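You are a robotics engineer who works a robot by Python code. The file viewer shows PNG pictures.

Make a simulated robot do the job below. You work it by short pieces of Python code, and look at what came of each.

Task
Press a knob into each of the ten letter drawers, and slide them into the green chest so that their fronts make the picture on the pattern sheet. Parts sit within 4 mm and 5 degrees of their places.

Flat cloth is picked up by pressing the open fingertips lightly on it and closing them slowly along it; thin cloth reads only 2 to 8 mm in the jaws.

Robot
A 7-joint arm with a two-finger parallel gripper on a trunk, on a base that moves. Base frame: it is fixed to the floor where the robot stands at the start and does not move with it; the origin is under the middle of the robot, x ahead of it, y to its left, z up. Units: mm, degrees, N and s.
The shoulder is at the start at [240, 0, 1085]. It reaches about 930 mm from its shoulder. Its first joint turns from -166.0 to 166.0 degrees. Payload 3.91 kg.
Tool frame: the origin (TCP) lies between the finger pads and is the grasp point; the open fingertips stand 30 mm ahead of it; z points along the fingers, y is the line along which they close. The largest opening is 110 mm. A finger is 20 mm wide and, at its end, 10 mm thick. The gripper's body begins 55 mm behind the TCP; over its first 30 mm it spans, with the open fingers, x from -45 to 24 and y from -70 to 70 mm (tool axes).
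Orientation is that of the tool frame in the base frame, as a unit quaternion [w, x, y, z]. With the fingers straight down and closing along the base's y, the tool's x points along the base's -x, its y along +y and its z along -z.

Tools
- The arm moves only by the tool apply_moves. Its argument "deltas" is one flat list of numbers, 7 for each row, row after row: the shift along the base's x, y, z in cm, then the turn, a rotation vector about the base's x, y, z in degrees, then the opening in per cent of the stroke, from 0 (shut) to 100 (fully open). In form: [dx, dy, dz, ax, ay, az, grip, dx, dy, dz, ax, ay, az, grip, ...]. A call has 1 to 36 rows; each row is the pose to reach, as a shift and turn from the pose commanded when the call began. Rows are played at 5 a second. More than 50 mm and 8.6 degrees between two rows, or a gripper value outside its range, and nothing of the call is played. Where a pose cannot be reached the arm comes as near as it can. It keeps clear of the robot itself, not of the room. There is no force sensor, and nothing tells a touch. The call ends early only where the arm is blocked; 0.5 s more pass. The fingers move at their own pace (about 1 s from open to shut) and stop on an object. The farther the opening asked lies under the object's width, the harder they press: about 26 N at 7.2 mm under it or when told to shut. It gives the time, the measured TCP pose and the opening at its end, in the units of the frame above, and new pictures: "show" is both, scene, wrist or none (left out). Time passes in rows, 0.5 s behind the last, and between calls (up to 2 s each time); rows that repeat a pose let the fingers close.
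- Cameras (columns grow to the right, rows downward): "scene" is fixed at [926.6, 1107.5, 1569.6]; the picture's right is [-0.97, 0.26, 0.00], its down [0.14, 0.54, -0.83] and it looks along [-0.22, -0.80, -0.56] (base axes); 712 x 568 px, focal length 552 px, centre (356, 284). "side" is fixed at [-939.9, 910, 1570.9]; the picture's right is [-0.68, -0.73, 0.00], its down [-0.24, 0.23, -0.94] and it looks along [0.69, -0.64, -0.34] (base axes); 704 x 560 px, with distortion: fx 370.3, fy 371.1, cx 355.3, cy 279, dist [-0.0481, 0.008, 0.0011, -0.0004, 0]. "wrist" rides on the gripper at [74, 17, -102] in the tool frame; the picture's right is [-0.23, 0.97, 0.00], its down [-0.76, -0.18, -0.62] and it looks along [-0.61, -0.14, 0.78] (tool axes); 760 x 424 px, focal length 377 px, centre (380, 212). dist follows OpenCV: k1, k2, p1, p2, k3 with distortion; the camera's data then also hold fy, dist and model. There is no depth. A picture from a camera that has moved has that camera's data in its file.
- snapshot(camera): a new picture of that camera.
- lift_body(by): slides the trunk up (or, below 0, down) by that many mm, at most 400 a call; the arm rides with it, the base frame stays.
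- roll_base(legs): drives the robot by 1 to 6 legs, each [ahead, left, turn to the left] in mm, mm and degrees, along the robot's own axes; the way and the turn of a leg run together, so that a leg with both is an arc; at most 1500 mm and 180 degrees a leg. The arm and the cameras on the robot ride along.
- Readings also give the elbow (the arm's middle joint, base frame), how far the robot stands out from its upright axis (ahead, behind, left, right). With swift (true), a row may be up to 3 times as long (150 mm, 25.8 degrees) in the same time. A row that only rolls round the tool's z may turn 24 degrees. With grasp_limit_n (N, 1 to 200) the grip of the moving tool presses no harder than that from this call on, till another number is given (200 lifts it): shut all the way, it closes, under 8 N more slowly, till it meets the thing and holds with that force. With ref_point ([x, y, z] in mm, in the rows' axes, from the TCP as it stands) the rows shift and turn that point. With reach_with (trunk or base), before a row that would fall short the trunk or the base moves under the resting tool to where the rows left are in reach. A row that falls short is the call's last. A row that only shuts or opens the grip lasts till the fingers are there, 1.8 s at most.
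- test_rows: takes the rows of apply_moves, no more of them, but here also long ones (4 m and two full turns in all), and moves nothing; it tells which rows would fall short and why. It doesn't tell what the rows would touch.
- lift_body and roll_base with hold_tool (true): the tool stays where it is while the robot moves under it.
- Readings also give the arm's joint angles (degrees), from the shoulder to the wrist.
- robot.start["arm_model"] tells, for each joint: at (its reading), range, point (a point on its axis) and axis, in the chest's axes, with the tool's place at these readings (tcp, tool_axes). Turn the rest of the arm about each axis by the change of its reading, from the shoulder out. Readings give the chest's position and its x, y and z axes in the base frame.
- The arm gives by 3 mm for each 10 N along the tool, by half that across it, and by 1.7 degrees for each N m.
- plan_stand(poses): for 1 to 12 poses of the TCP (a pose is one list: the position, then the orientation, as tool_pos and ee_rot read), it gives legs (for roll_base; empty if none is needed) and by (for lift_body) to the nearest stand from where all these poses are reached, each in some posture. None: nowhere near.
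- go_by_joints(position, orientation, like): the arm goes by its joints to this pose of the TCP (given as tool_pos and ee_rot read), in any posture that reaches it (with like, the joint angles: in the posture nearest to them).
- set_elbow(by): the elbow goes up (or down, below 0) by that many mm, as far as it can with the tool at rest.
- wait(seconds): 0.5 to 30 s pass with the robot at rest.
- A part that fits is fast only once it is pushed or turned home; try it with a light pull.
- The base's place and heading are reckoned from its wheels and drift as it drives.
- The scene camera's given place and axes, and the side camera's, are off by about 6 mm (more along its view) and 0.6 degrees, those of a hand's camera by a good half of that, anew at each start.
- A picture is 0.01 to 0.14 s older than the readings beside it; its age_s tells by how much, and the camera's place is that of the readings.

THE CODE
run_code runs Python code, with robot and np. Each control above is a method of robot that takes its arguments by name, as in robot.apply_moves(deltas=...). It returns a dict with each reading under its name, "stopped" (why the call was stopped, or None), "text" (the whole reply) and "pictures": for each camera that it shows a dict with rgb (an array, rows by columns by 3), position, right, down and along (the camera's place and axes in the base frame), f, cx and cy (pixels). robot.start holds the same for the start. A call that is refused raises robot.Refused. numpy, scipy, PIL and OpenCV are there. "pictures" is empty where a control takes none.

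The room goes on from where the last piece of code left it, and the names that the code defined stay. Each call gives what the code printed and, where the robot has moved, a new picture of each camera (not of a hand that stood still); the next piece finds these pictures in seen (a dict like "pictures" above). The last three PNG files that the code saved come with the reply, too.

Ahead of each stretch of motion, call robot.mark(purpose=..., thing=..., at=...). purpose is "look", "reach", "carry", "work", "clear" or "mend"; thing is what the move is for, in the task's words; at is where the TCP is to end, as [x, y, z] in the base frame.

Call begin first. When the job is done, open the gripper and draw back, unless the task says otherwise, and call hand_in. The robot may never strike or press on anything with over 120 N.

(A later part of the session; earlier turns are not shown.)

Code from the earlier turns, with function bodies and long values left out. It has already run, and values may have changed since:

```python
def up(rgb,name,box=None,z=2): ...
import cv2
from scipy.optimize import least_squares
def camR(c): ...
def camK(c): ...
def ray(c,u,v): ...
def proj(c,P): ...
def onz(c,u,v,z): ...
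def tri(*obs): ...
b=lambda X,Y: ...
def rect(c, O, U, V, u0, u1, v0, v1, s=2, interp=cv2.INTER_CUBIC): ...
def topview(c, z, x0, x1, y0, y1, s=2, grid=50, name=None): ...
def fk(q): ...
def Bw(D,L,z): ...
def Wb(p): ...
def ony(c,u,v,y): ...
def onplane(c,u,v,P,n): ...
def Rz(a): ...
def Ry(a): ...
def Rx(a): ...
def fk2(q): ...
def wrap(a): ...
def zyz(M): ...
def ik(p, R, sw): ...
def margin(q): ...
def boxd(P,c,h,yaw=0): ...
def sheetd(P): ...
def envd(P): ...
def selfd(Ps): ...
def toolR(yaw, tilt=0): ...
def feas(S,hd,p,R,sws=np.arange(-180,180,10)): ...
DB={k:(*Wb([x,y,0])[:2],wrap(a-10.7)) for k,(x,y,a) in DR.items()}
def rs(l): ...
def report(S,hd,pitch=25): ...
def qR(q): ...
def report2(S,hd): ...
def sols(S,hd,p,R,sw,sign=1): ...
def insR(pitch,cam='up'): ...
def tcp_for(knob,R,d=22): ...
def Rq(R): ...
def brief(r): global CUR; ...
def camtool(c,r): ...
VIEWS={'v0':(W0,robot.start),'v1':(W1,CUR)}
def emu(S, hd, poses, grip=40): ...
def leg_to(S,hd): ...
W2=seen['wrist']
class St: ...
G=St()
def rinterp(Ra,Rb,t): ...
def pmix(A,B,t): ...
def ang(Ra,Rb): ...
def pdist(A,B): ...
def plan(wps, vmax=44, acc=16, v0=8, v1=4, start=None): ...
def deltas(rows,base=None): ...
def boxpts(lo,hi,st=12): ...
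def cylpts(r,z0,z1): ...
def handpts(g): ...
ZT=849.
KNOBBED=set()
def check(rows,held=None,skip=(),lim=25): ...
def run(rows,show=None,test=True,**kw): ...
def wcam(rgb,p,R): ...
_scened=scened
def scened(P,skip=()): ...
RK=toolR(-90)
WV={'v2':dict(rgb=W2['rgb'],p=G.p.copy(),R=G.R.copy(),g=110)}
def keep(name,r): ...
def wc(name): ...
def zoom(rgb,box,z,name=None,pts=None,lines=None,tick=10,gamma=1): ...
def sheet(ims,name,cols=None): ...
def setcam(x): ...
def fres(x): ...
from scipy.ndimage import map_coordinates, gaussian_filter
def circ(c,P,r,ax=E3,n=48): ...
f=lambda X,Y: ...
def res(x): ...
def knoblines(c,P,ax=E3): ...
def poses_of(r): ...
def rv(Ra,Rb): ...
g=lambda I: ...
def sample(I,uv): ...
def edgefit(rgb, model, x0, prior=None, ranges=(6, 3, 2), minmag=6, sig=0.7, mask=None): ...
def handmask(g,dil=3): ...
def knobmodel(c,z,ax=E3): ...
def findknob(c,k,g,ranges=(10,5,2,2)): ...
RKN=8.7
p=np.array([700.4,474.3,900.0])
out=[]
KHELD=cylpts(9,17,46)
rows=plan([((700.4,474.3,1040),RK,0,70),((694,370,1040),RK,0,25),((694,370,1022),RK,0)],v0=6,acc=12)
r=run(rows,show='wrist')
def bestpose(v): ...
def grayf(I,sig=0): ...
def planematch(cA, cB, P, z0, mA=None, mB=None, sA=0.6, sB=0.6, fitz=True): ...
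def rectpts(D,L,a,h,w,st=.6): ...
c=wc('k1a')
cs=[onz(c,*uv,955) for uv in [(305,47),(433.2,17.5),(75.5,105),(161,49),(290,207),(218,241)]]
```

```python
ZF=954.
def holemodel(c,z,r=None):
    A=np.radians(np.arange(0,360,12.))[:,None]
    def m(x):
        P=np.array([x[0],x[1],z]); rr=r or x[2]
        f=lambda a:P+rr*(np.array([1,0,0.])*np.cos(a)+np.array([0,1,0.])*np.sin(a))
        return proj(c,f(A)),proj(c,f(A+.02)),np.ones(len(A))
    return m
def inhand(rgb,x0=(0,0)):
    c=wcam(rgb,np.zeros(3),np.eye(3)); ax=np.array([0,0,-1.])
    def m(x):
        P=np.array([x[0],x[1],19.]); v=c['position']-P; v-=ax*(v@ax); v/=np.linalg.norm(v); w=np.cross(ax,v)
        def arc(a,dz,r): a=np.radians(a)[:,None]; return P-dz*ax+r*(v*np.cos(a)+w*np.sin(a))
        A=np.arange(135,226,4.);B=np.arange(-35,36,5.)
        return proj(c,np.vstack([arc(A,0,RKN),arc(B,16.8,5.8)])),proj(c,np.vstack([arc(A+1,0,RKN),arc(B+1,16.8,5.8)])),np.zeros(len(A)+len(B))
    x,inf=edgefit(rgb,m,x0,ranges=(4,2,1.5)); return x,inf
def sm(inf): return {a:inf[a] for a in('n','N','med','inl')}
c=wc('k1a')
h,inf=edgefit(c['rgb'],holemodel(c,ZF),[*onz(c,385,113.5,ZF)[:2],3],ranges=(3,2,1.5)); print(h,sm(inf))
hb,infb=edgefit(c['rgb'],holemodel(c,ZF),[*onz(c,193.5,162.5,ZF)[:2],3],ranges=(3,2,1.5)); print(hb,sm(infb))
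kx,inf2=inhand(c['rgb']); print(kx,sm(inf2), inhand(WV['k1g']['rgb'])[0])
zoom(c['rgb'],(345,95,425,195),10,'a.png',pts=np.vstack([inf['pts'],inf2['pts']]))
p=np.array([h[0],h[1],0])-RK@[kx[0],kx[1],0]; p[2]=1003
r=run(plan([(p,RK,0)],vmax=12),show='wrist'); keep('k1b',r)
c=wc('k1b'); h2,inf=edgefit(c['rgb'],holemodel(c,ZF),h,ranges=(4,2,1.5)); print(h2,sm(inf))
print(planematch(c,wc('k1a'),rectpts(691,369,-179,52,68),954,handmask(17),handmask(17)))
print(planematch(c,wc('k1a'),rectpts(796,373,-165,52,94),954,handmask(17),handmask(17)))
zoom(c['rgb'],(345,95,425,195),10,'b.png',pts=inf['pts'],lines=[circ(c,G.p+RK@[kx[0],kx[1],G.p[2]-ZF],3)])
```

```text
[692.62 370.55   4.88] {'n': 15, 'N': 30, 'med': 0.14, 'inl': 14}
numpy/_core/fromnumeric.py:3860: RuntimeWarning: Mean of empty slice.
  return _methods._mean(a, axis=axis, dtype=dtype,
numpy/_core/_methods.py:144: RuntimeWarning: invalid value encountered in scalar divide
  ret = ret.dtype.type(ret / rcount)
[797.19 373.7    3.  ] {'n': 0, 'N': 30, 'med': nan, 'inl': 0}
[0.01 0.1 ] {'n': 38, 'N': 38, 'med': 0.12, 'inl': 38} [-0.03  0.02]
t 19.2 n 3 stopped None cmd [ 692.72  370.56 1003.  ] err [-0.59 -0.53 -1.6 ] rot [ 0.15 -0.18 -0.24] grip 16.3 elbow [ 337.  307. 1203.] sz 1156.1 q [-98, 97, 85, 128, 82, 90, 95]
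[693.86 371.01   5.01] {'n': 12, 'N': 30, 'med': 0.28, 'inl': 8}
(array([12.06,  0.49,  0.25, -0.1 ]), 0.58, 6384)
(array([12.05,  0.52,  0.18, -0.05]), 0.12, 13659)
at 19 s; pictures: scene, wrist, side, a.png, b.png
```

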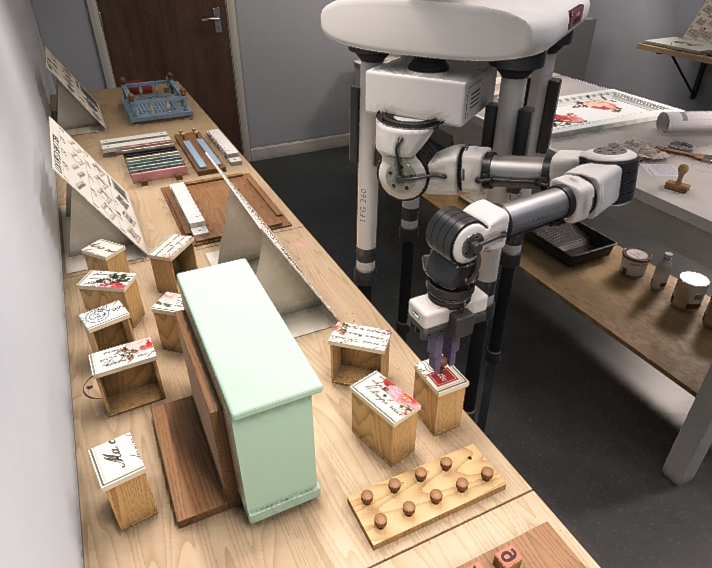

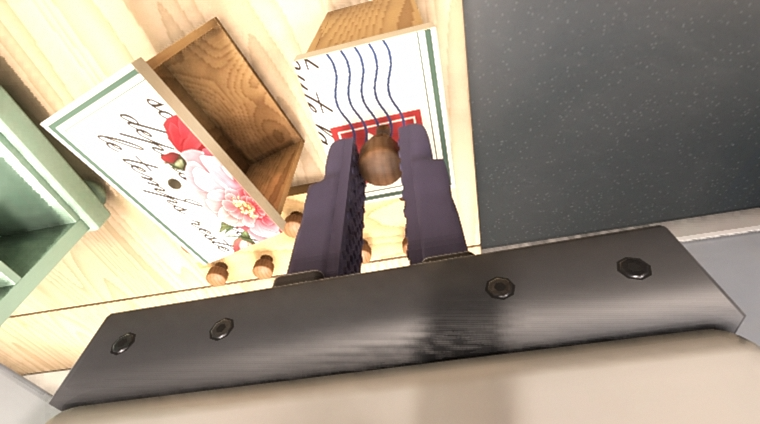

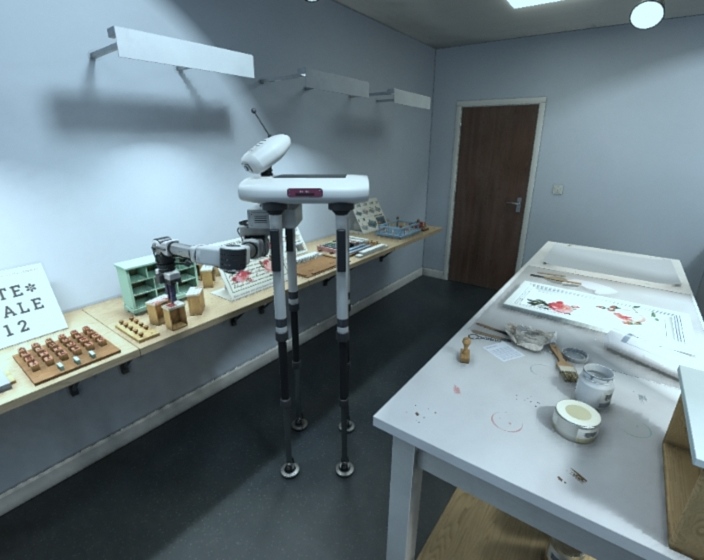

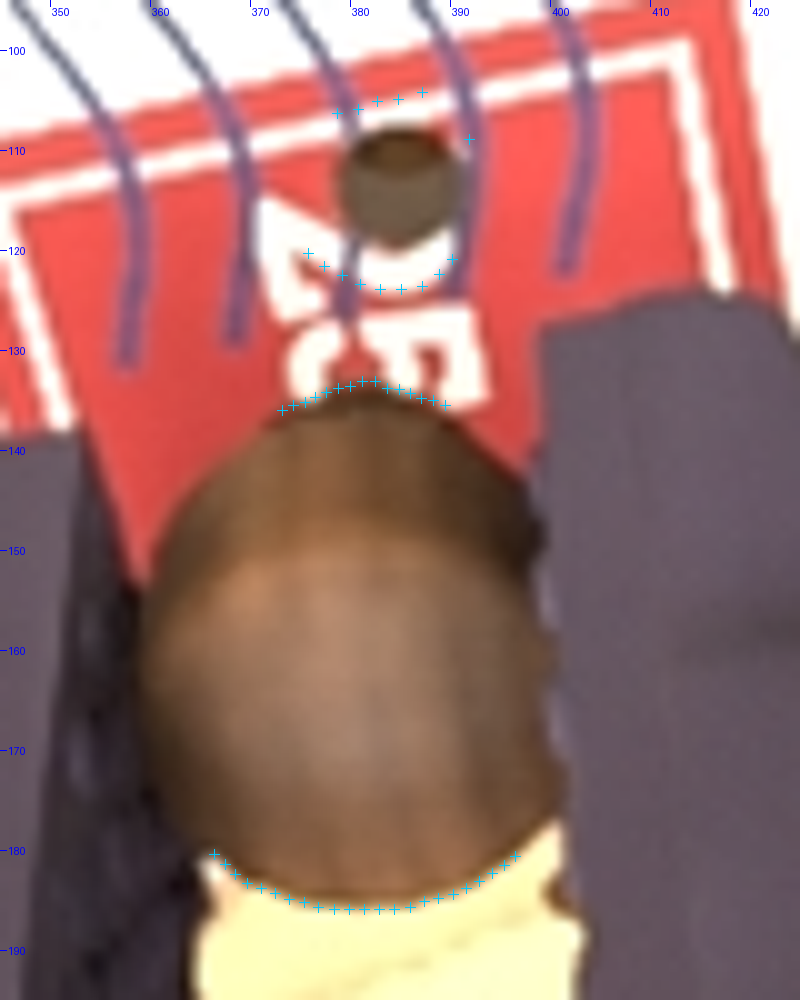

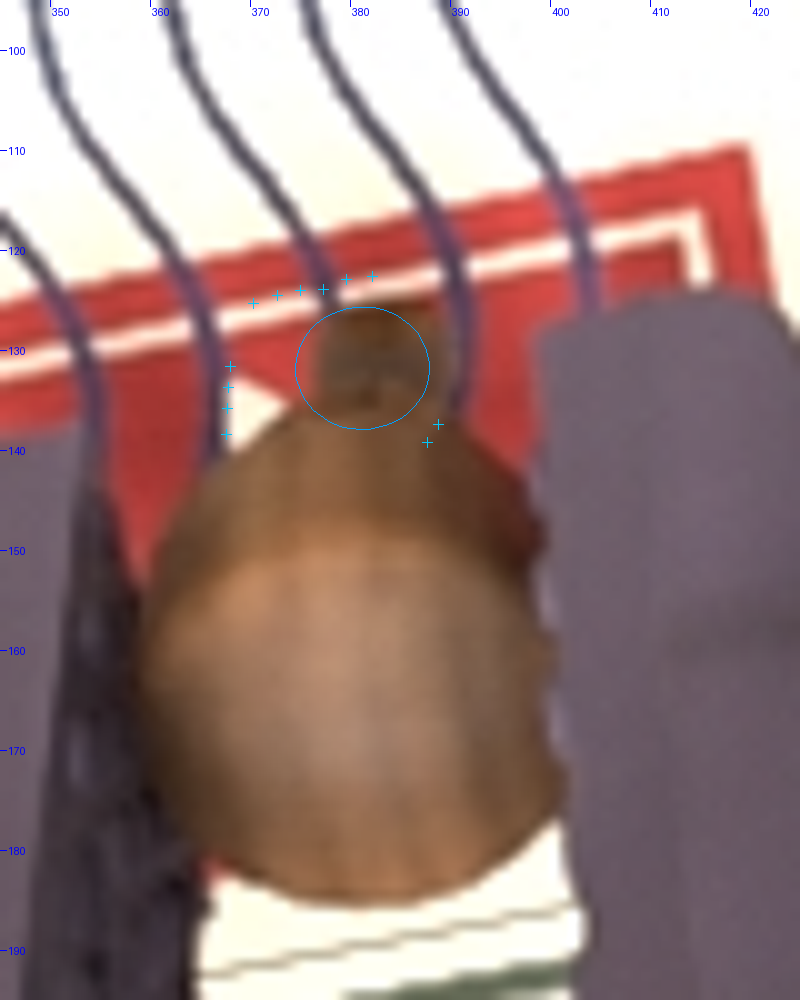

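```python
def holemodel(c,z,r=None):
    A=np.radians(np.arange(0,360,12.))[:,None]
    def m(x):
        P=np.array([x[0],x[1],z]); rr=r or x[2]
        f=lambda a:P+rr*(np.array([1,0,0.])*np.cos(a)+np.array([0,1,0.])*np.sin(a))
        return proj(c,f(A)),proj(c,f(A+.02)),-np.ones(len(A))
    return m
def match(cA,cB,P,z0,mA=None,mB=None,sA=.6,sB=.6,x0=None,scales=(5,2.5,1,0)):
    # level plane at z0 in A's frame; returns the shift (x,y,z,yaw) of that plane in B's frame
    A=grayf(cA['rgb'],sA)[...,None];B=grayf(cB['rgb'],sB)[...,None]
    P3=np.c_[P,np.full(len(P),z0)]; x=np.zeros(4) if x0 is None else np.array(x0,float); C=P3.mean(0)
    T=lambda x,Q:(Q-C)@Rz(x[3]).T+C+x[:3]
    ua=proj(cA,P3); ub=proj(cB,T(x,P3)); ok=np.ones(len(P),bool)
    for u,m in((ua,mA),(ub,mB)):
        ok&=(u[:,0]>4)&(u[:,0]<756)&(u[:,1]>4)&(u[:,1]<420)
        if m is not None: ok&=m[np.clip(u[:,1].astype(int),0,423),np.clip(u[:,0].astype(int),0,759)]
    P3=P3[ok]; a=sample(A,ua[ok])[:,0]; a=(a-a.mean())/a.std()
    def res(x,Bi):
        b=sample(Bi,proj(cB,T(x,P3)))[:,0]; return (b-b.mean())/b.std()-a
    for s in scales: x=least_squares(res,x,args=(gaussian_filter(B,(s,s,0)) if s else B,),x_scale=1,loss='soft_l1').x
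    return x,round(float(np.std(res(x,B))),2),len(P3),(lambda Q:T(x,np.array(Q)))
def kmask(g=17,dil=3):
    m=handmask(g,dil).astype(np.uint8); cv2.ellipse(m,(381,160),(27,31),0,0,360,0,-1); return m>0
KM=kmask()
c=wc('k1a')
h,inf=edgefit(c['rgb'],holemodel(c,ZF),[*onz(c,385,113.5,ZF)[:2],3],ranges=(2,1.5,1.5)); print(h,sm(inf))
hb,infb=edgefit(c['rgb'],holemodel(c,ZF),[*onz(c,193.5,162.5,ZF)[:2],3],ranges=(2,1.5,1.5)); print(hb,sm(infb))
x,e,n,T=match(c,wc('k1b'),rectpts(691,369,-179,52,68),ZF,KM,KM); print(x,e,n,T([h[0],h[1],ZF]))
x2,e,n,T2=match(c,wc('k1b'),rectpts(796,373,-165,52,94),ZF,KM,KM); print(x2,e,n)
# outline of a front
def frontmodel(c,h,w,z=None,n=14,inset=4):
    def m(x):
        zz=x[3] if z is None else z
        hh,ww=(h,w) if h else x[-2:]
        cs=np.array([[hh/2,ww/2],[-hh/2,ww/2],[-hh/2,-ww/2],[hh/2,-ww/2]]); A=[];B=[]
        for i in range(4):
            a,b=cs[i],cs[(i+1)%4]; t=np.linspace(.06,.94,n if i%2==0 else 2*n)[:,None]; A.append(a+(b-a)*t);B.append(a+(b-a)*(t+.01))
        f=lambda Q:np.c_[np.vstack(Q),np.zeros(6*n)]@Rz(x[2]).T+[x[0],x[1],zz]
        return proj(c,f(A)),proj(c,f(B)),np.ones(6*n)
    return m
def blue(rgb): return np.repeat(np.asarray(rgb)[...,2:3],3,2)
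for nm,zz in(('k1a',ZF),('k1b',ZF+x2[2])):
    c=wc(nm)
    fb,inf=edgefit(blue(c['rgb']),frontmodel(c,None,None,zz),[797,373.5,-166.5,56,98],ranges=(4,2,1.5),mask=KM); print(fb,sm(inf))
    ft,inft=edgefit(blue(c['rgb']),frontmodel(c,None,None,zz),[692,370,179,56,73],ranges=(4,2,1.5),mask=KM); print(ft,sm(inft))
zoom(c['rgb'],(30,0,470,280),3.5,'a.png',pts=np.vstack([inf['pts'],inft['pts']]))
```

```text
[692.16 370.25   3.18] {'n': 28, 'N': 30, 'med': 0.22, 'inl': 24}
[797.7  374.12   2.93] {'n': 30, 'N': 30, 'med': 0.05, 'inl': 30}
[-0.42 -0.33  1.47  0.02] 0.2 5074 [691.74 369.92 955.47]
[-0.44 -0.24  1.4   0.05] 0.12 13659
[ 797.65  374.15 -165.91   57.19  100.73] {'n': 77, 'N': 84, 'med': 0.15, 'inl': 70}
[ 682.57 1775.34  179.69   62.86 2885.24] {'n': 14, 'N': 84, 'med': 0.13, 'inl': 13}
[ 797.19  373.87 -165.83   57.13  100.68] {'n': 78, 'N': 84, 'med': 0.16, 'inl': 70}
[691.55 369.81 179.83  57.15  74.87] {'n': 45, 'N': 84, 'med': 0.14, 'inl': 43}
at 19 s; pictures: a.png
```

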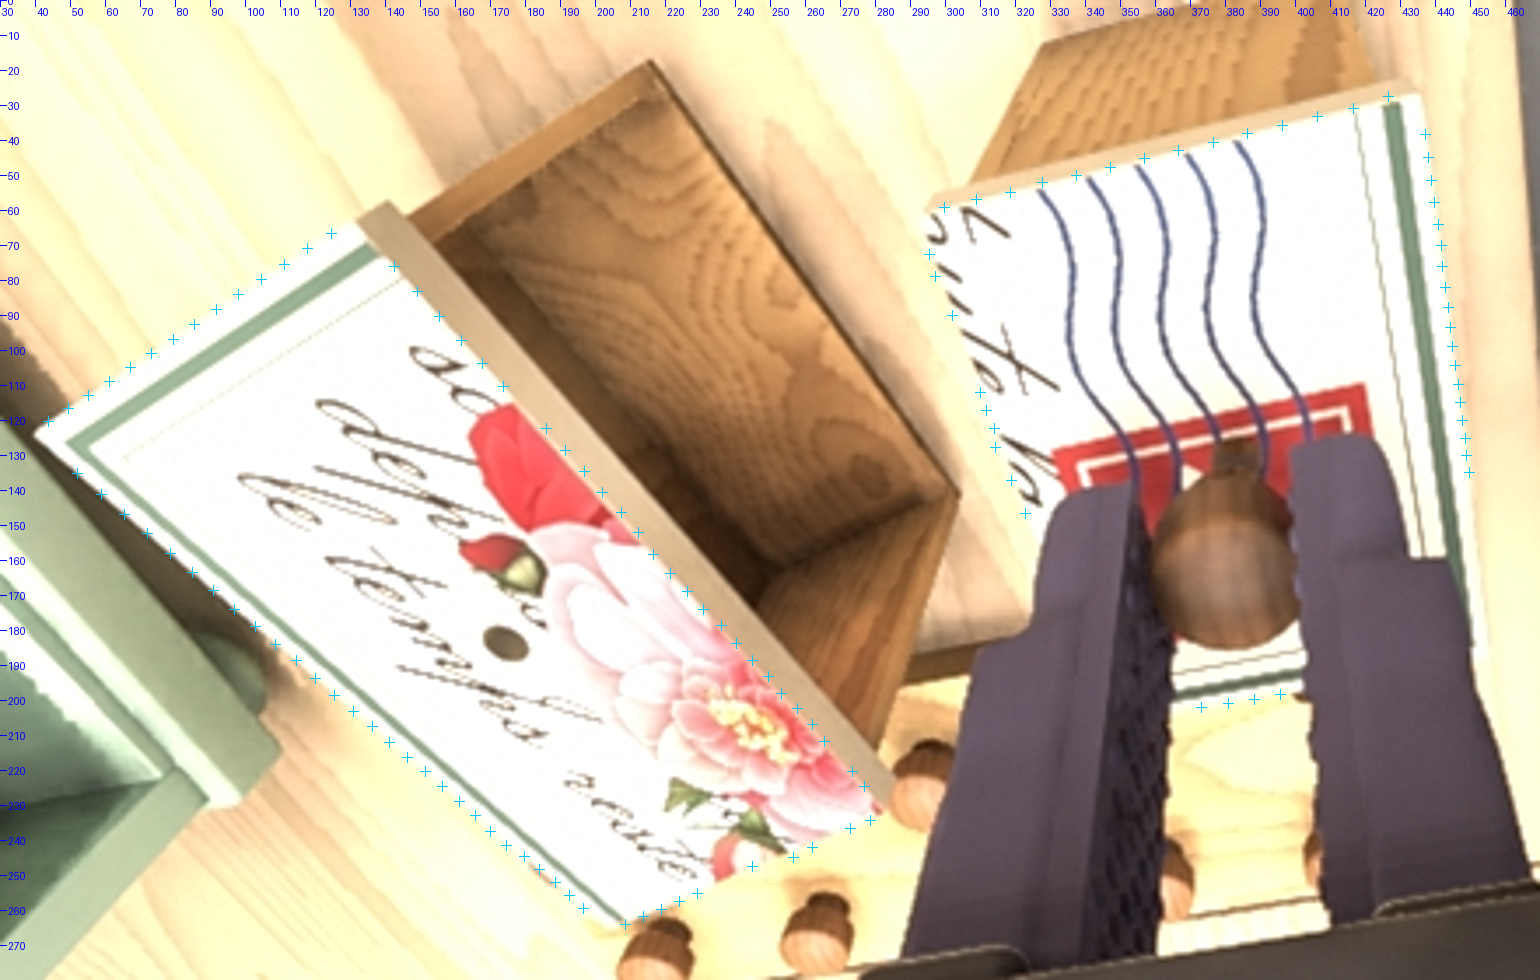

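```python
robot.mark(purpose='work',thing='press the knob into the stamp drawer',at=Bw(691.7,369.9,990).tolist())
p=np.array([691.75,369.87,0])
r=run([(p+[0,0,1001],RK,0),(p+[0,0,999],RK,0),(p+[0,0,996.5],RK,0),(p+[0,0,994.5],RK,0)],show='wrist'); keep('k1c',r)
def state(nm,ref='k1a'):
    print(' T4',match(wc(ref),wc(nm),rectpts(691,369,-179,52,68),ZF,KM,KM)[:2],' B1',match(wc(ref),wc(nm),rectpts(796,373,-165,52,94),ZF,KM,KM)[:2],' knob',inhand(WV[nm]['rgb'])[0])
state('k1c')
zoom(wc('k1c')['rgb'],(335,105,435,205),10,'a.png')
```

```text
t 20.4 n 4 stopped None cmd [691.75 369.87 994.5 ] err [-0.87 -0.01 -0.3 ] rot [ 0.15 -0.18 -0.24] grip 16.3 elbow [ 335.  306. 1198.] sz 1156.1 q [-98, 96, 86, 128, 82, 89, 95]
 T4 (array([-0.12, -1.  ,  0.04,  0.03]), 0.29)  B1 (array([ 0.08, -0.83, -0.09,  0.05]), 0.12)  knob [ 0.13 -0.06]
at 20 s; pictures: scene, wrist, side, a.png
```

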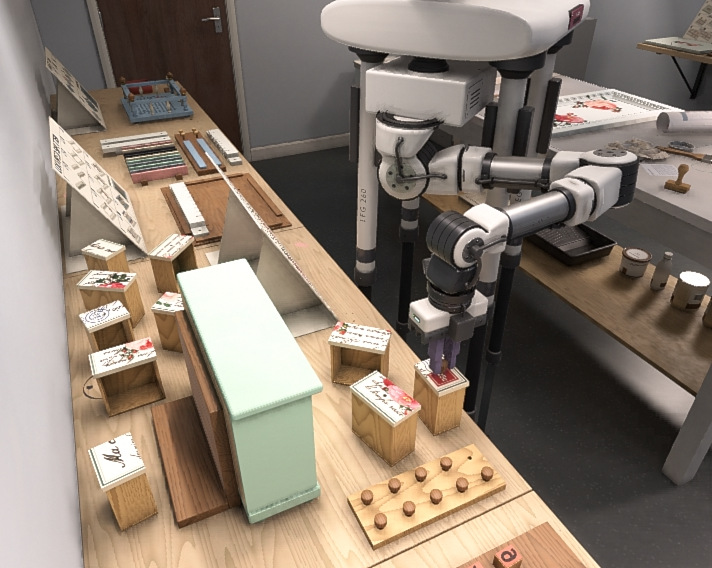

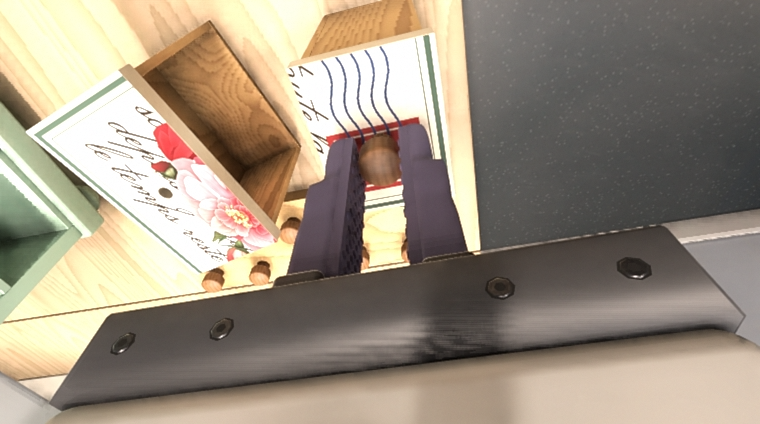

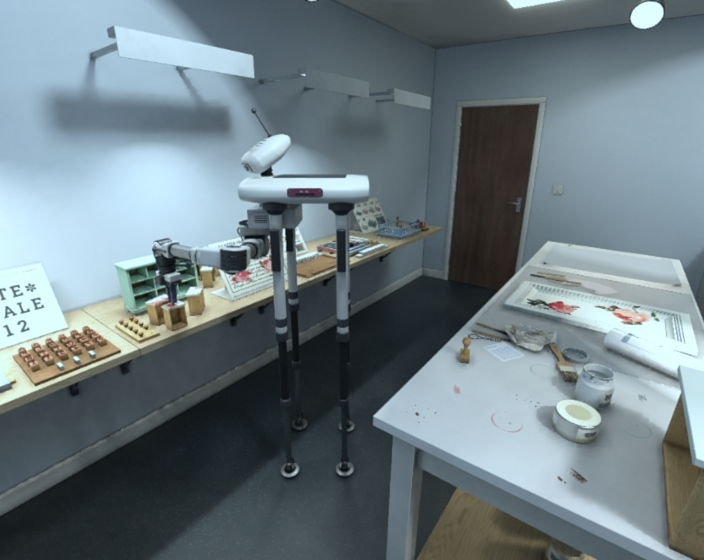

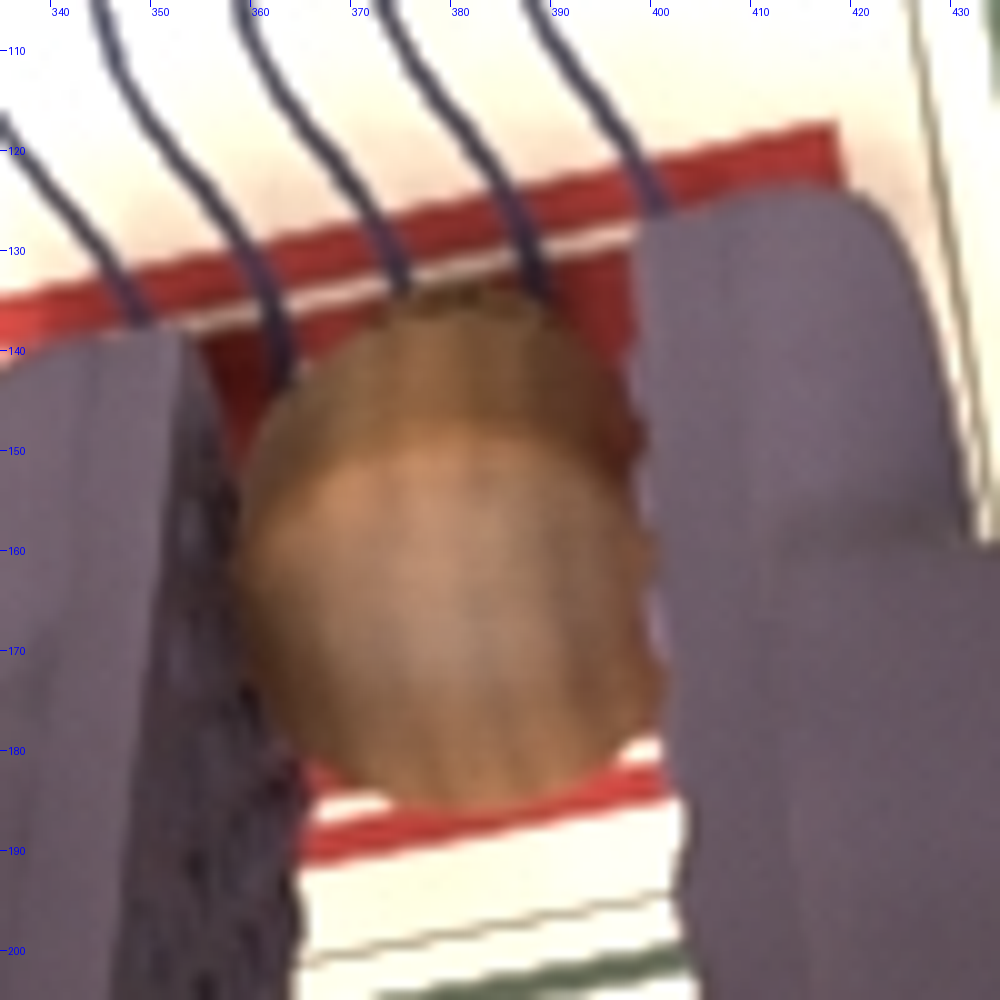

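```python
p=np.array([691.9,369.5,0])
r=run([(p+[0,0,992.5],RK,0),(p+[0,0,990.5],RK,0)],show='wrist'); keep('k1e',r); state('k1e')
```

```text
t 21.1 n 2 stopped None cmd [691.9 369.5 990.5] err [ 0.17  0.74 -0.5 ] rot [ 0.15 -0.18 -0.24] grip 16.3 elbow [ 335.  306. 1196.] sz 1156.1 q [-98, 96, 86, 129, 83, 89, 95]
 T4 (array([ 0.05, -0.83,  0.08,  0.44]), 0.33)  B1 (array([ 0.46, -0.25, -0.03,  0.08]), 0.16)  knob [-1.18  0.98]
at 21 s; pictures: scene, wrist, side
```

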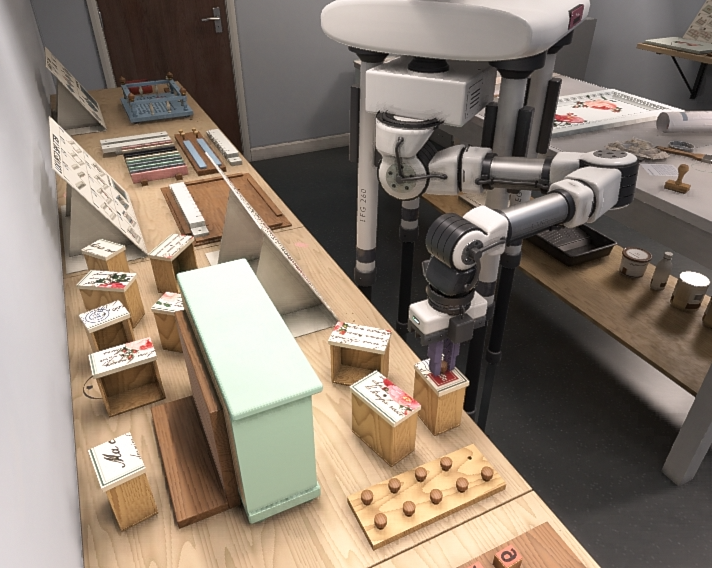

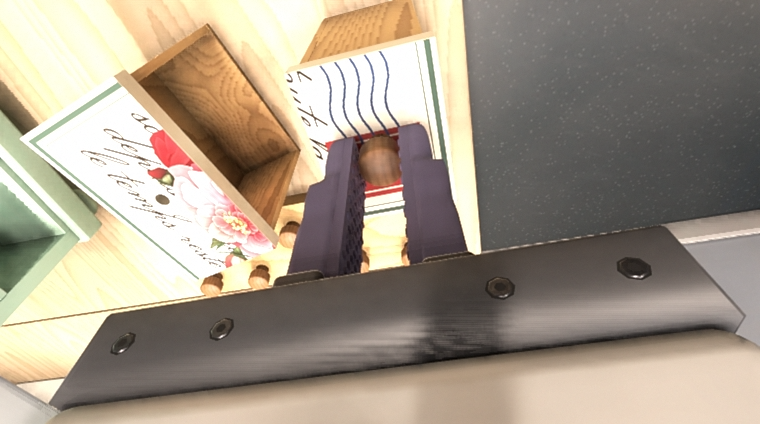

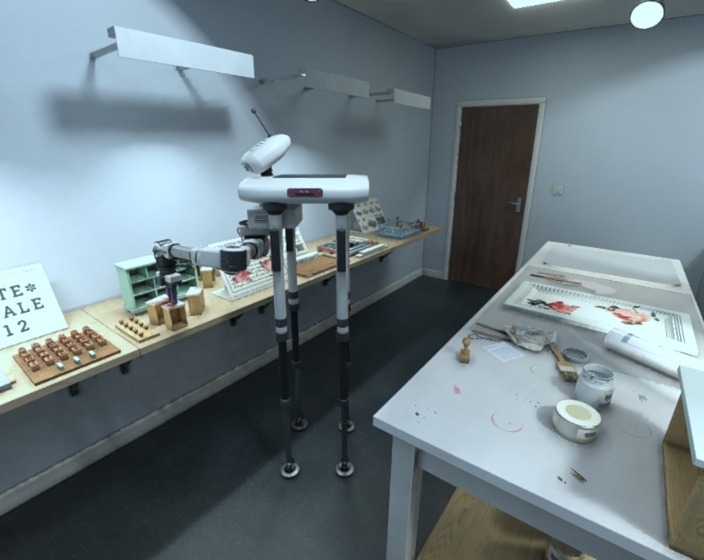

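```python
sheet([zoom(WV[n]['rgb'],(345,120,420,200),7,gamma=.7) for n in('k1a','k1c','k1e')],'a.png')
def kshift(a,b):
    A=grayf(WV[a]['rgb'],.6);B=grayf(WV[b]['rgb'],.6); out=[]
    for I in (A,B):
        pr=I[178:195,378:386].mean(1); d=np.abs(np.diff(pr)); out.append(np.round(pr).astype(int))
    return out
print(kshift('k1c','k1e'))
```

```text
[array([113, 112, 113, 113, 115, 117, 119, 121, 115, 112, 148, 207, 239, 245, 246, 245, 246]), array([119, 119, 119, 119, 121, 123, 125, 125, 116, 122, 172, 212, 187, 135, 112, 114, 145])]
at 21 s; pictures: a.png
```

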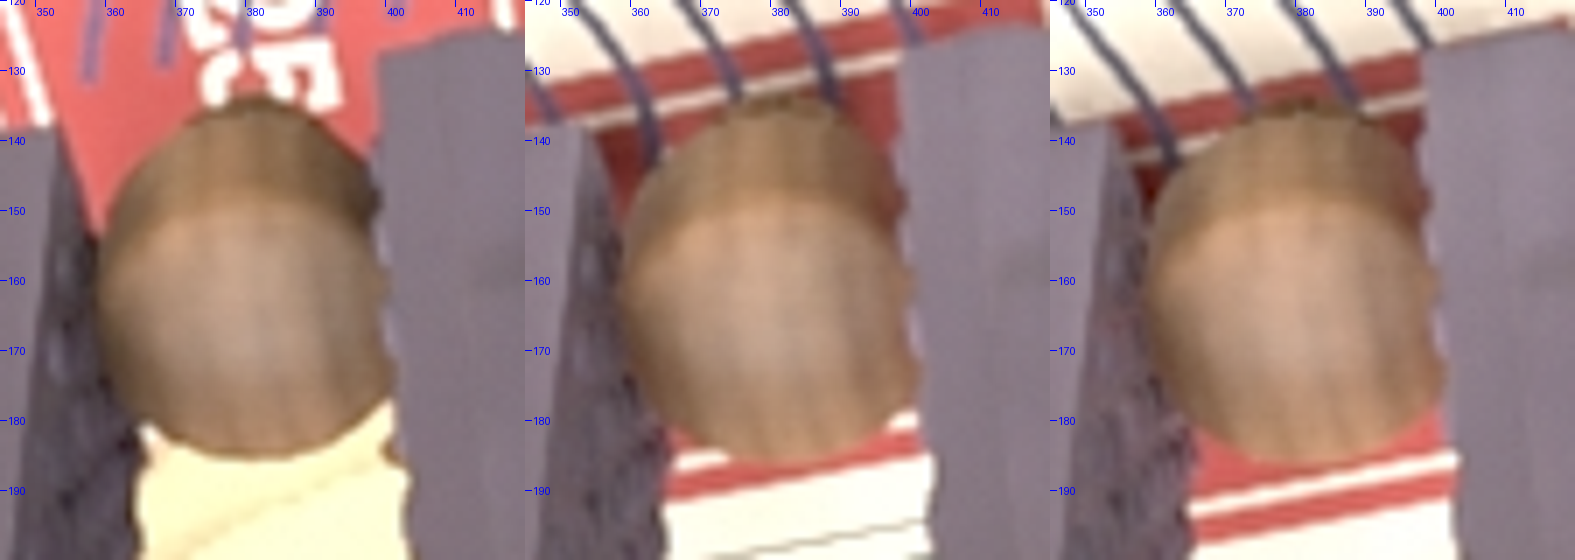

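```python
r=run([(p+[0,0,988.5],RK,0),(p+[0,0,986.5],RK,0)],show='wrist'); keep('k1f',r); state('k1f')
sheet([zoom(WV[n]['rgb'],(345,120,420,200),7,gamma=.7) for n in('k1e','k1f')],'a.png')
```

```text
t 21.7 n 2 stopped None cmd [691.9 369.5 986.5] err [-0.46  1.17  3.4 ] rot [ 0.2  -0.43 -0.15] grip 16.3 elbow [ 333.  306. 1194.] sz 1156.2 q [-98, 96, 86, 129, 83, 89, 95]
 T4 (array([-0.24, -1.13, -2.66,  0.46]), 0.26)  B1 (array([ 0.29, -0.79, -3.14,  0.1 ]), 0.17)  knob [-0.07 -0.02]
at 22 s; pictures: scene, wrist, side, a.png
```

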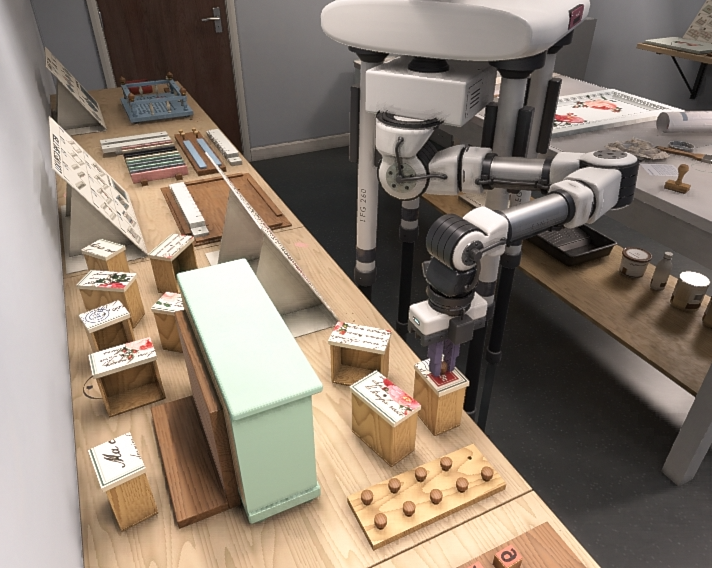

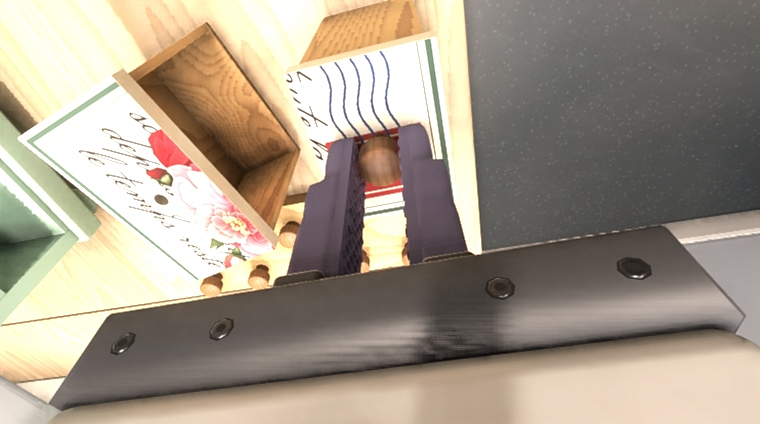

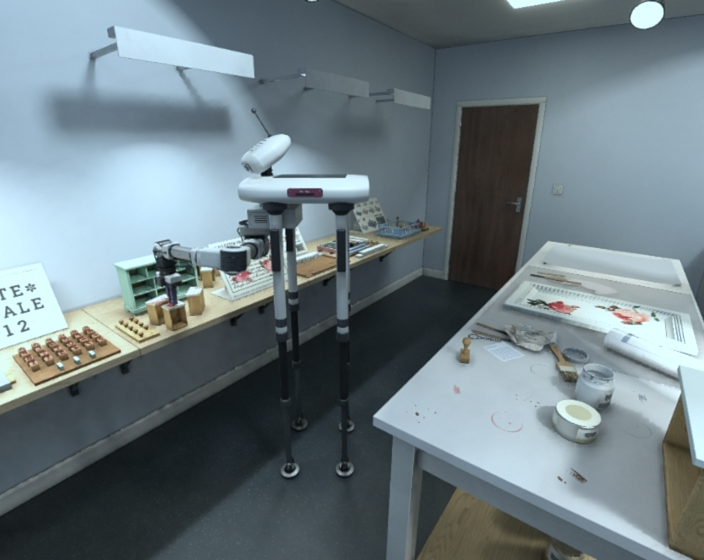

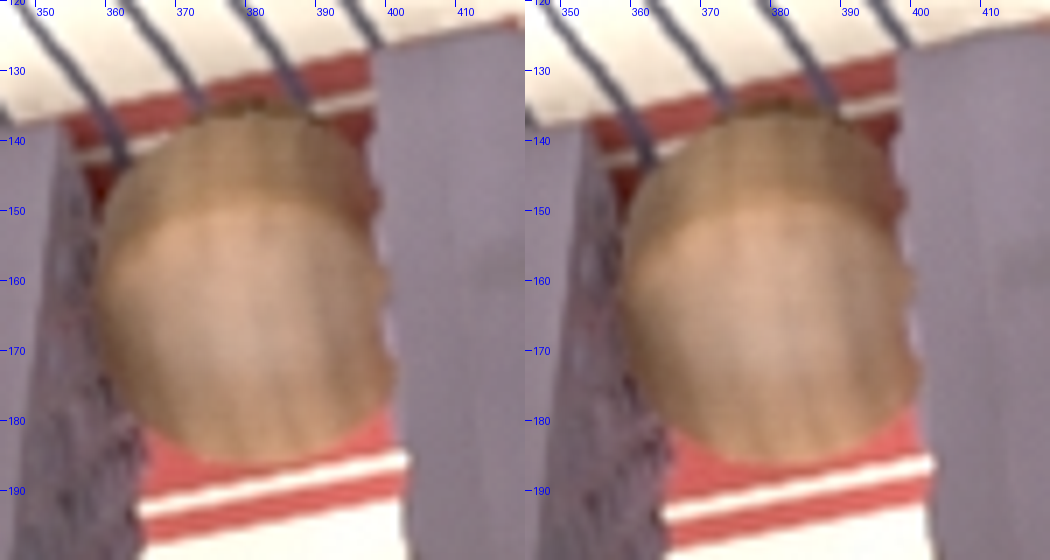

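```python
r=run([(p+[0,0,984.7],RK,0),(p+[0,0,983],RK,0)],show='wrist'); keep('k1p',r); state('k1p')
r=run([(p+[0,0,988],RK,0),(p+[0,0,991.5],RK,0),(p+[0,0,993],RK,0)],show='wrist'); keep('k1q',r); state('k1q')
sheet([zoom(WV[n]['rgb'],(345,120,420,200),7,gamma=.7) for n in('k1f','k1p','k1q')],'a.png')
```

```text
t 22.2 n 2 stopped None cmd [691.9 369.5 983. ] err [-0.69  1.01  6.9 ] rot [ 0.44 -0.53 -0.15] grip 16.3 elbow [ 333.  306. 1194.] sz 1156.3 q [-99, 96, 86, 129, 83, 89, 95]
 T4 (array([-0.25, -1.12, -6.12,  0.49]), 0.24)  B1 (array([ 0.61, -0.63, -7.  ,  0.15]), 0.13)  knob [-1.34  1.19]
t 23.1 n 3 stopped None cmd [691.9 369.5 993. ] err [-2.32  1.01 -0.1 ] rot [ 0.06 -0.25 -0.24] grip 16.3 elbow [ 333.  304. 1196.] sz 1156.0 q [-99, 96, 86, 128, 83, 89, 95]
 T4 (array([-0.22, -1.25,  3.75,  0.43]), 0.36)  B1 (array([ 1.65, -1.04,  0.3 ,  0.1 ]), 0.18)  knob [-1.4   1.28]
at 23 s; pictures: scene, wrist, side, a.png
```

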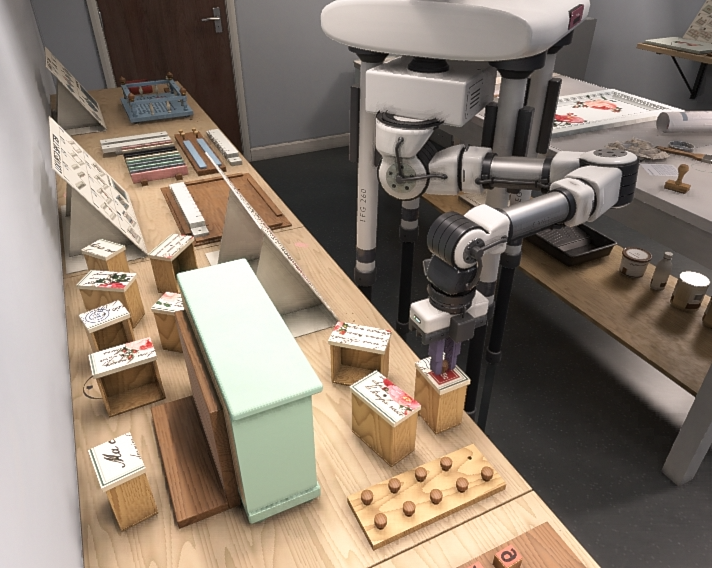

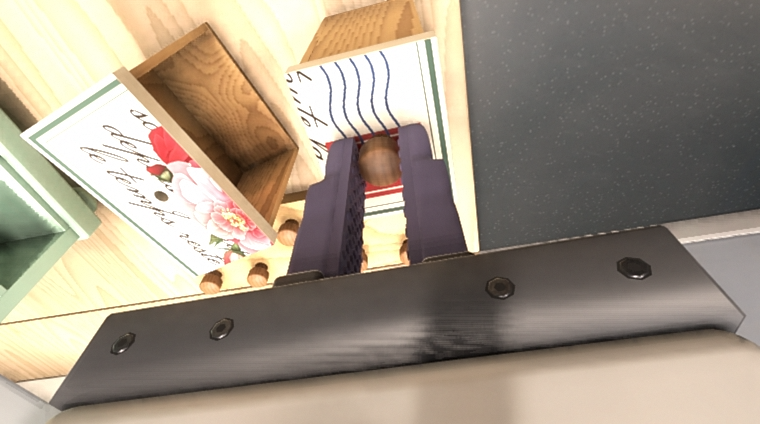

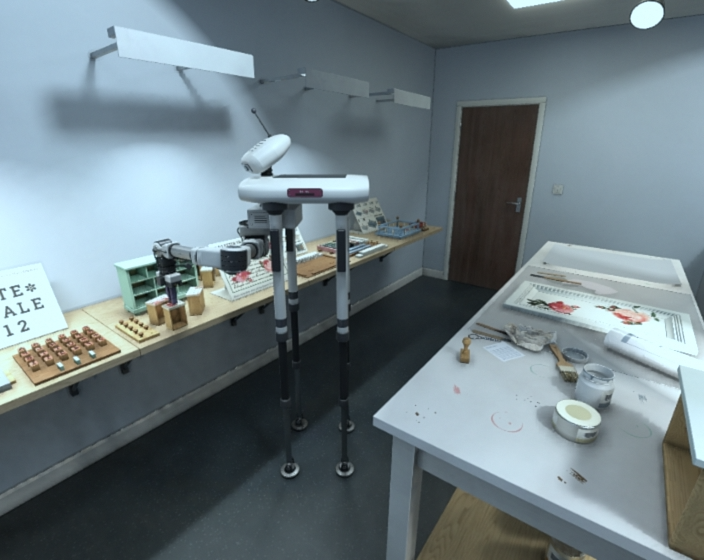

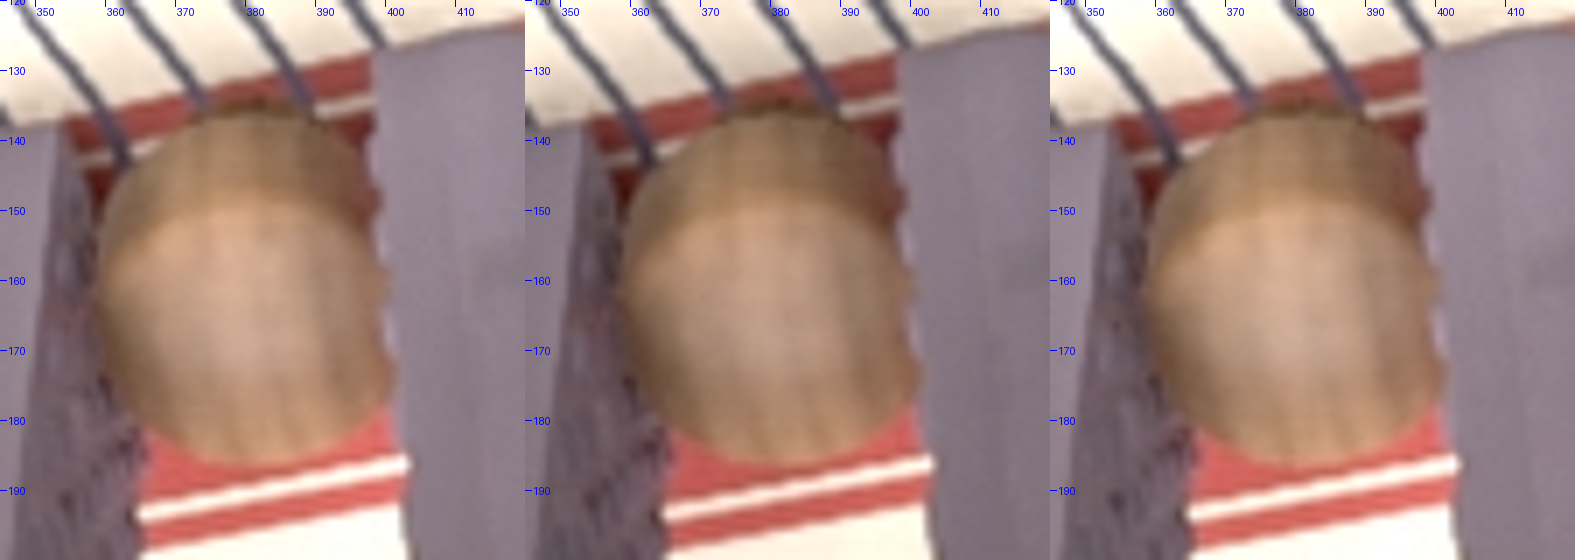

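```python
_sc0=_scened
DO={k:np.array([D-14,L-10,a]) for k,(D,L,a) in DB.items()}   # drawers in the odometry frame
DO['T4']=np.array([690.3,370.2,-179.7]); DO['B1']=np.array([797.65,374.15,-165.9])
SIZE={k:((57.15,74.9) if k[0]=='T' else (57.15,100.7)) for k in DB}
def sheetd(P):
    a=np.degrees(np.arctan2(145,270)); q=np.abs((P-np.array([800,-156,985]))@Ry(a))-np.array([3,213,154])
    d=np.linalg.norm(np.maximum(q,0),axis=-1)+np.minimum(q.max(-1),0)
    return np.minimum(d,np.minimum(boxd(P,[845,-156,900],[76,150,50]),boxd(P,[855,-156,980],[35,150,70])))
CHB=[[980,268,967],[58,175,118]]
def scened(P,skip=()):
    o={'table':boxd(P,[948,0,ZT-20],[308,2000,20]),'chest':boxd(P,*CHB),'sheet':sheetd(P),'wall':1249-P[...,0],'bookend':boxd(P,[1051,265,950],[8,122,100]),
       'sheet2':np.minimum(boxd(P,[1205,-620,1030],[50,205,185]),boxd(P,[1150,-620,950],[100,205,100])),'tray':boxd(P,[789,495,857],[113,42,8])}
    for k,(D,L,a) in DO.items():
        o[k]=boxd(P,[D,L,(ZT+ZF)/2],[SIZE[k][0]/2,SIZE[k][1]/2,(ZF-ZT)/2],a)
        if k in KNOBBED: o[k]=np.minimum(o[k],boxd(P,[D,L,ZF+9],[9,9,10]))
    return {k:v.min() for k,v in o.items() if k not in skip}
TK={(i,j):np.array([699.6+45*i+.4*j,475-.68*i+42.1*j,881]) for i in range(5) for j in range(2)}
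KNOBBED.add('T4')
def release(z):
    p=G.p.copy(); p[2]=z
    return [(p,G.R,0.),(p,G.R,33.)]
def toknob(ij,via=(),pre=()):
    k=TK[ij]; st=pre[-1] if pre else (G.p,G.R,G.g)
    zt=1030 if not via else via[0][2]
    w=[((st[0][0],st[0][1],zt),RK,33,40 if not via else 70)]+[(v,RK,33,120) for v in via]+[((k[0],k[1],1030 if not via else via[-1][2]-60),RK,33,60),((k[0],k[1],900.5),RK,33)]
    rows=list(pre)+plan(w,start=st); print('clear',check(rows[len(pre)+2:],skip=('table',)))
    return rows
def gripknob(ij,nm):
    c=wc(nm); k,inf=findknob(c,TK[ij],36.5); d=k-TK[ij]; print('knob',k,'off',k[:2]-G.p[:2],sm(inf))
    assert inf['inl']>35 and np.linalg.norm(k[:2]-G.p[:2])<6
    p=np.array([k[0],k[1],900.])
    rows=[(p,RK,0.)] if np.linalg.norm(p-G.p)<1.2 else [(p,RK,30.),(p,RK,0.)]
    if len(rows)==1: rows=[(G.p.copy(),RK,0.)]
    r=run(rows); assert 15<r['grip_width']<18
robot.mark(purpose='clear',thing='stamp drawer',at=Bw(692,369.5,1030).tolist())
r=run(release(989))
robot.mark(purpose='reach',thing='second knob',at=Bw(*TK[(1,0)][:2],900).tolist())
r=run(toknob((1,0)),show='wrist'); keep('k2d',r)
c=wc('k2d'); k,inf=findknob(c,TK[(1,0)],36.5); print(k,G.p,sm(inf))
```

```text
t 24.0 n 2 stopped None cmd [691.9 369.5 989. ] err [-1.63  0.37 -1.3 ] rot [ 0.06 -0.25 -0.24] grip 36.1 elbow [ 333.  305. 1197.] sz 1156.1 q [-99, 96, 86, 128, 83, 89, 95]
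clear {'T4': (6, 0), 'tray': (6, 7), 'B1': (24, 7)}
t 26.3 n 10 stopped None cmd [744.6  474.32 900.5 ] err [-0.32 -2.3  -0.3 ] rot [ 0.06 -0.25 -0.24] grip 36.1 elbow [ 408.  351. 1151.] sz 1156.1 q [-85, 90, 97, 105, 92, 83, 104]
[743.7  474.98 881.  ] [744.6  474.32 900.5 ] {'n': 56, 'N': 56, 'med': 0.31, 'inl': 40}
at 26 s; pictures: scene, wrist, side
```

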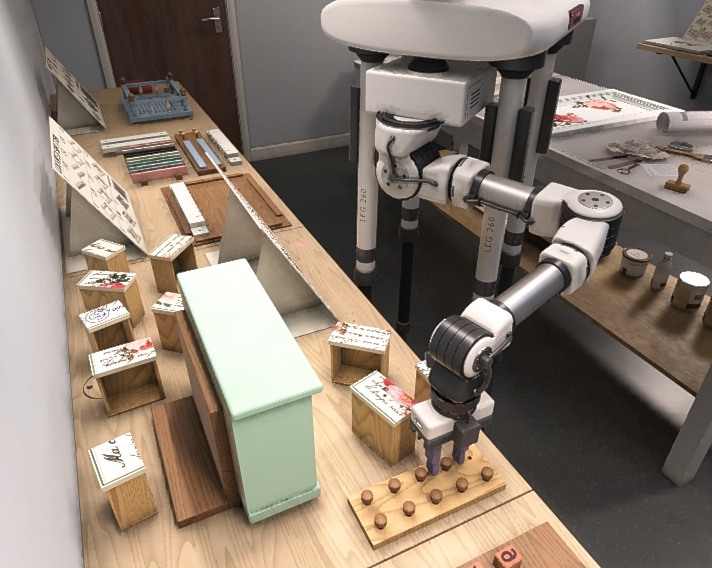

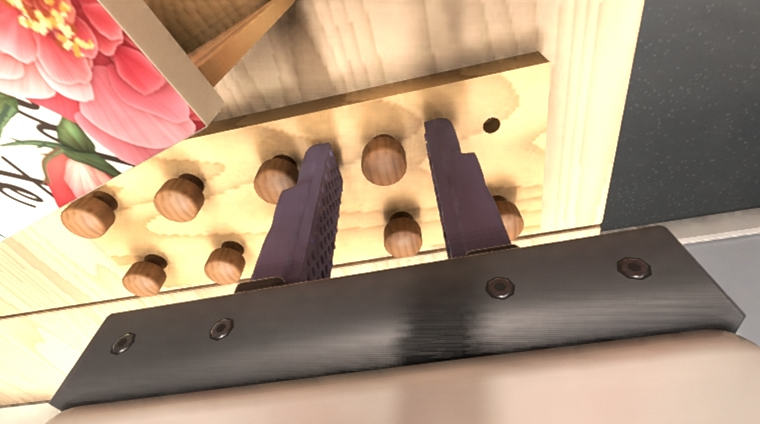

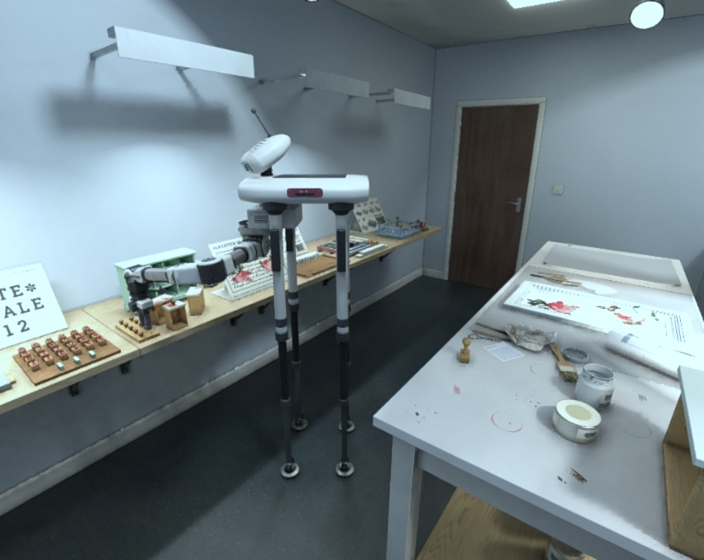

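```python
def drawermodel(c,k,hole=True):
    fm=frontmodel(c,*SIZE[k])
    def m(x):
        a=fm(x)
        if not hole: return a
        b=holemodel(c,x[3],3.0)(x[:2]); return np.vstack([a[0],b[0]]),np.vstack([a[1],b[1]]),np.r_[a[2],b[2]]
    return m
def coarse(c,k,x0,mask,rng=12,arng=6,z=None):
    z=z or ZF; s=2; Rg=90
    B=blue(c['rgb']); c2=dict(c,rgb=np.dstack([B[...,0],mask*255,np.asarray(c['rgb']).max(2)]))
    best=(-1e9,)
    for da in np.arange(-arng,arng+.1,1.5):
        a=x0[2]+da; U=Rz(a)[:,0];V=Rz(a)[:,1]
        im=rect(c2,[x0[0],x0[1],z],U,V,-Rg,Rg,-Rg,Rg,s,cv2.INTER_LINEAR); b=gaussian_filter(im[...,0].astype(np.float32),1.2); m=cv2.erode(im[...,1],np.ones((7,7),np.uint8))>250
        gv,gu=np.gradient(b); gu=np.clip(gu,-8,8)*m; gv=np.clip(gv,-8,8)*m
        h,w=SIZE[k]; H,W=int(round(h*s/2)),int(round(w*s/2)); N=Rg*s
        for du in range(-rng*s,rng*s+1):
            for dv in range(-rng*s,rng*s+1):
                u,v=N+du,N+dv
                sc=gu[v-W:v+W,u-H].sum()-gu[v-W:v+W,u+H].sum()+gv[v-W,u-H:u+H].sum()-gv[v+W,u-H:u+H].sum()
                if sc>best[0]: best=(sc,*(np.array([x0[0],x0[1],0])+U*(du+.5)/s+V*(dv+.5)/s)[:2],a)
    return np.array(best[1:])
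def locate(k,nm,mask=None,x0=None,hole=True,rng=12,name='a.png',zs=1.5):
    c=wc(nm); mask=KM if mask is None else mask
    if x0 is None: x0=np.r_[coarse(c,k,DO[k],mask,rng),ZF]
    x,inf=edgefit(blue(c['rgb']),drawermodel(c,k,hole),x0,prior=lambda x:[(x[3]-x0[3])/zs*.5],ranges=(3,2,1.5),mask=mask)
    print(k,'front',x,sm(inf))
    if name:
        uv=drawermodel(c,k,hole)(x)[0]; u0,v0=np.maximum(uv.min(0)-15,0).astype(int); u1,v1=np.minimum(uv.max(0)+15,[760,424]).astype(int)
        zoom(c['rgb'],(u0,v0,u1,v1),4,name,pts=inf['pts'][np.abs(inf['r'][inf['ok']])<.8],lines=[circ(c,[x[0],x[1],x[3]],3)])
    return x,inf
def todrawer(k,via=(),zt=1045):
    D,L,a=DO[k]; z0=zt if not via else via[0][2]
    w=[((G.p[0],G.p[1],z0 if not via else z0-40),RK,0,70)]+[(v,RK,0,120) for v in via]+[((D,L,zt if not via else via[-1][2]-10),RK,0,30 if not via else 60),((D,L,1012),RK,0)]
    rows=plan(w,v0=6,acc=13); print('clear',check(rows,KHELD,skip=('tray','table'))); return rows
gripknob((1,0),'k2d')
robot.mark(purpose='carry',thing='knob to the middle text drawer',at=Bw(*DO['M2'][:2],990).tolist())
r=run(todrawer('M2'),show='wrist'); keep('k2a',r)
x,inf=locate('M2','k2a'); print(inhand(WV['k2a']['rgb'])[0])
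```

```text
knob [743.7  474.98 881.  ] off [-0.9   0.66] {'n': 56, 'N': 56, 'med': 0.31, 'inl': 40}
t 27.0 n 2 stopped None cmd [743.7  474.98 900.  ] err [ 0.2  -2.28 -0.3 ] rot [ 0.06 -0.25 -0.24] grip 16.5 elbow [ 404.  350. 1152.] sz 1156.1 q [-85, 90, 97, 105, 92, 83, 104]
clear {'T4': (23, 0), 'B1': (25, 0), 'M2': (12, 12)}
t 30.1 n 13 stopped None cmd [ 768.95  228.78 1012.  ] err [-2.75  2.68 -0.7 ] rot [ 0.06 -0.25 -0.24] grip 16.4 elbow [ 422.  348. 1235.] sz 1150.2 q [-83, 103, 81, 141, 75, 85, 66]
M2 front [767.   222.8   47.48 954.67] {'n': 70, 'N': 114, 'med': 0.17, 'inl': 65}
[-0.52 -0.03]
at 30 s; pictures: scene, wrist, side, a.png
```

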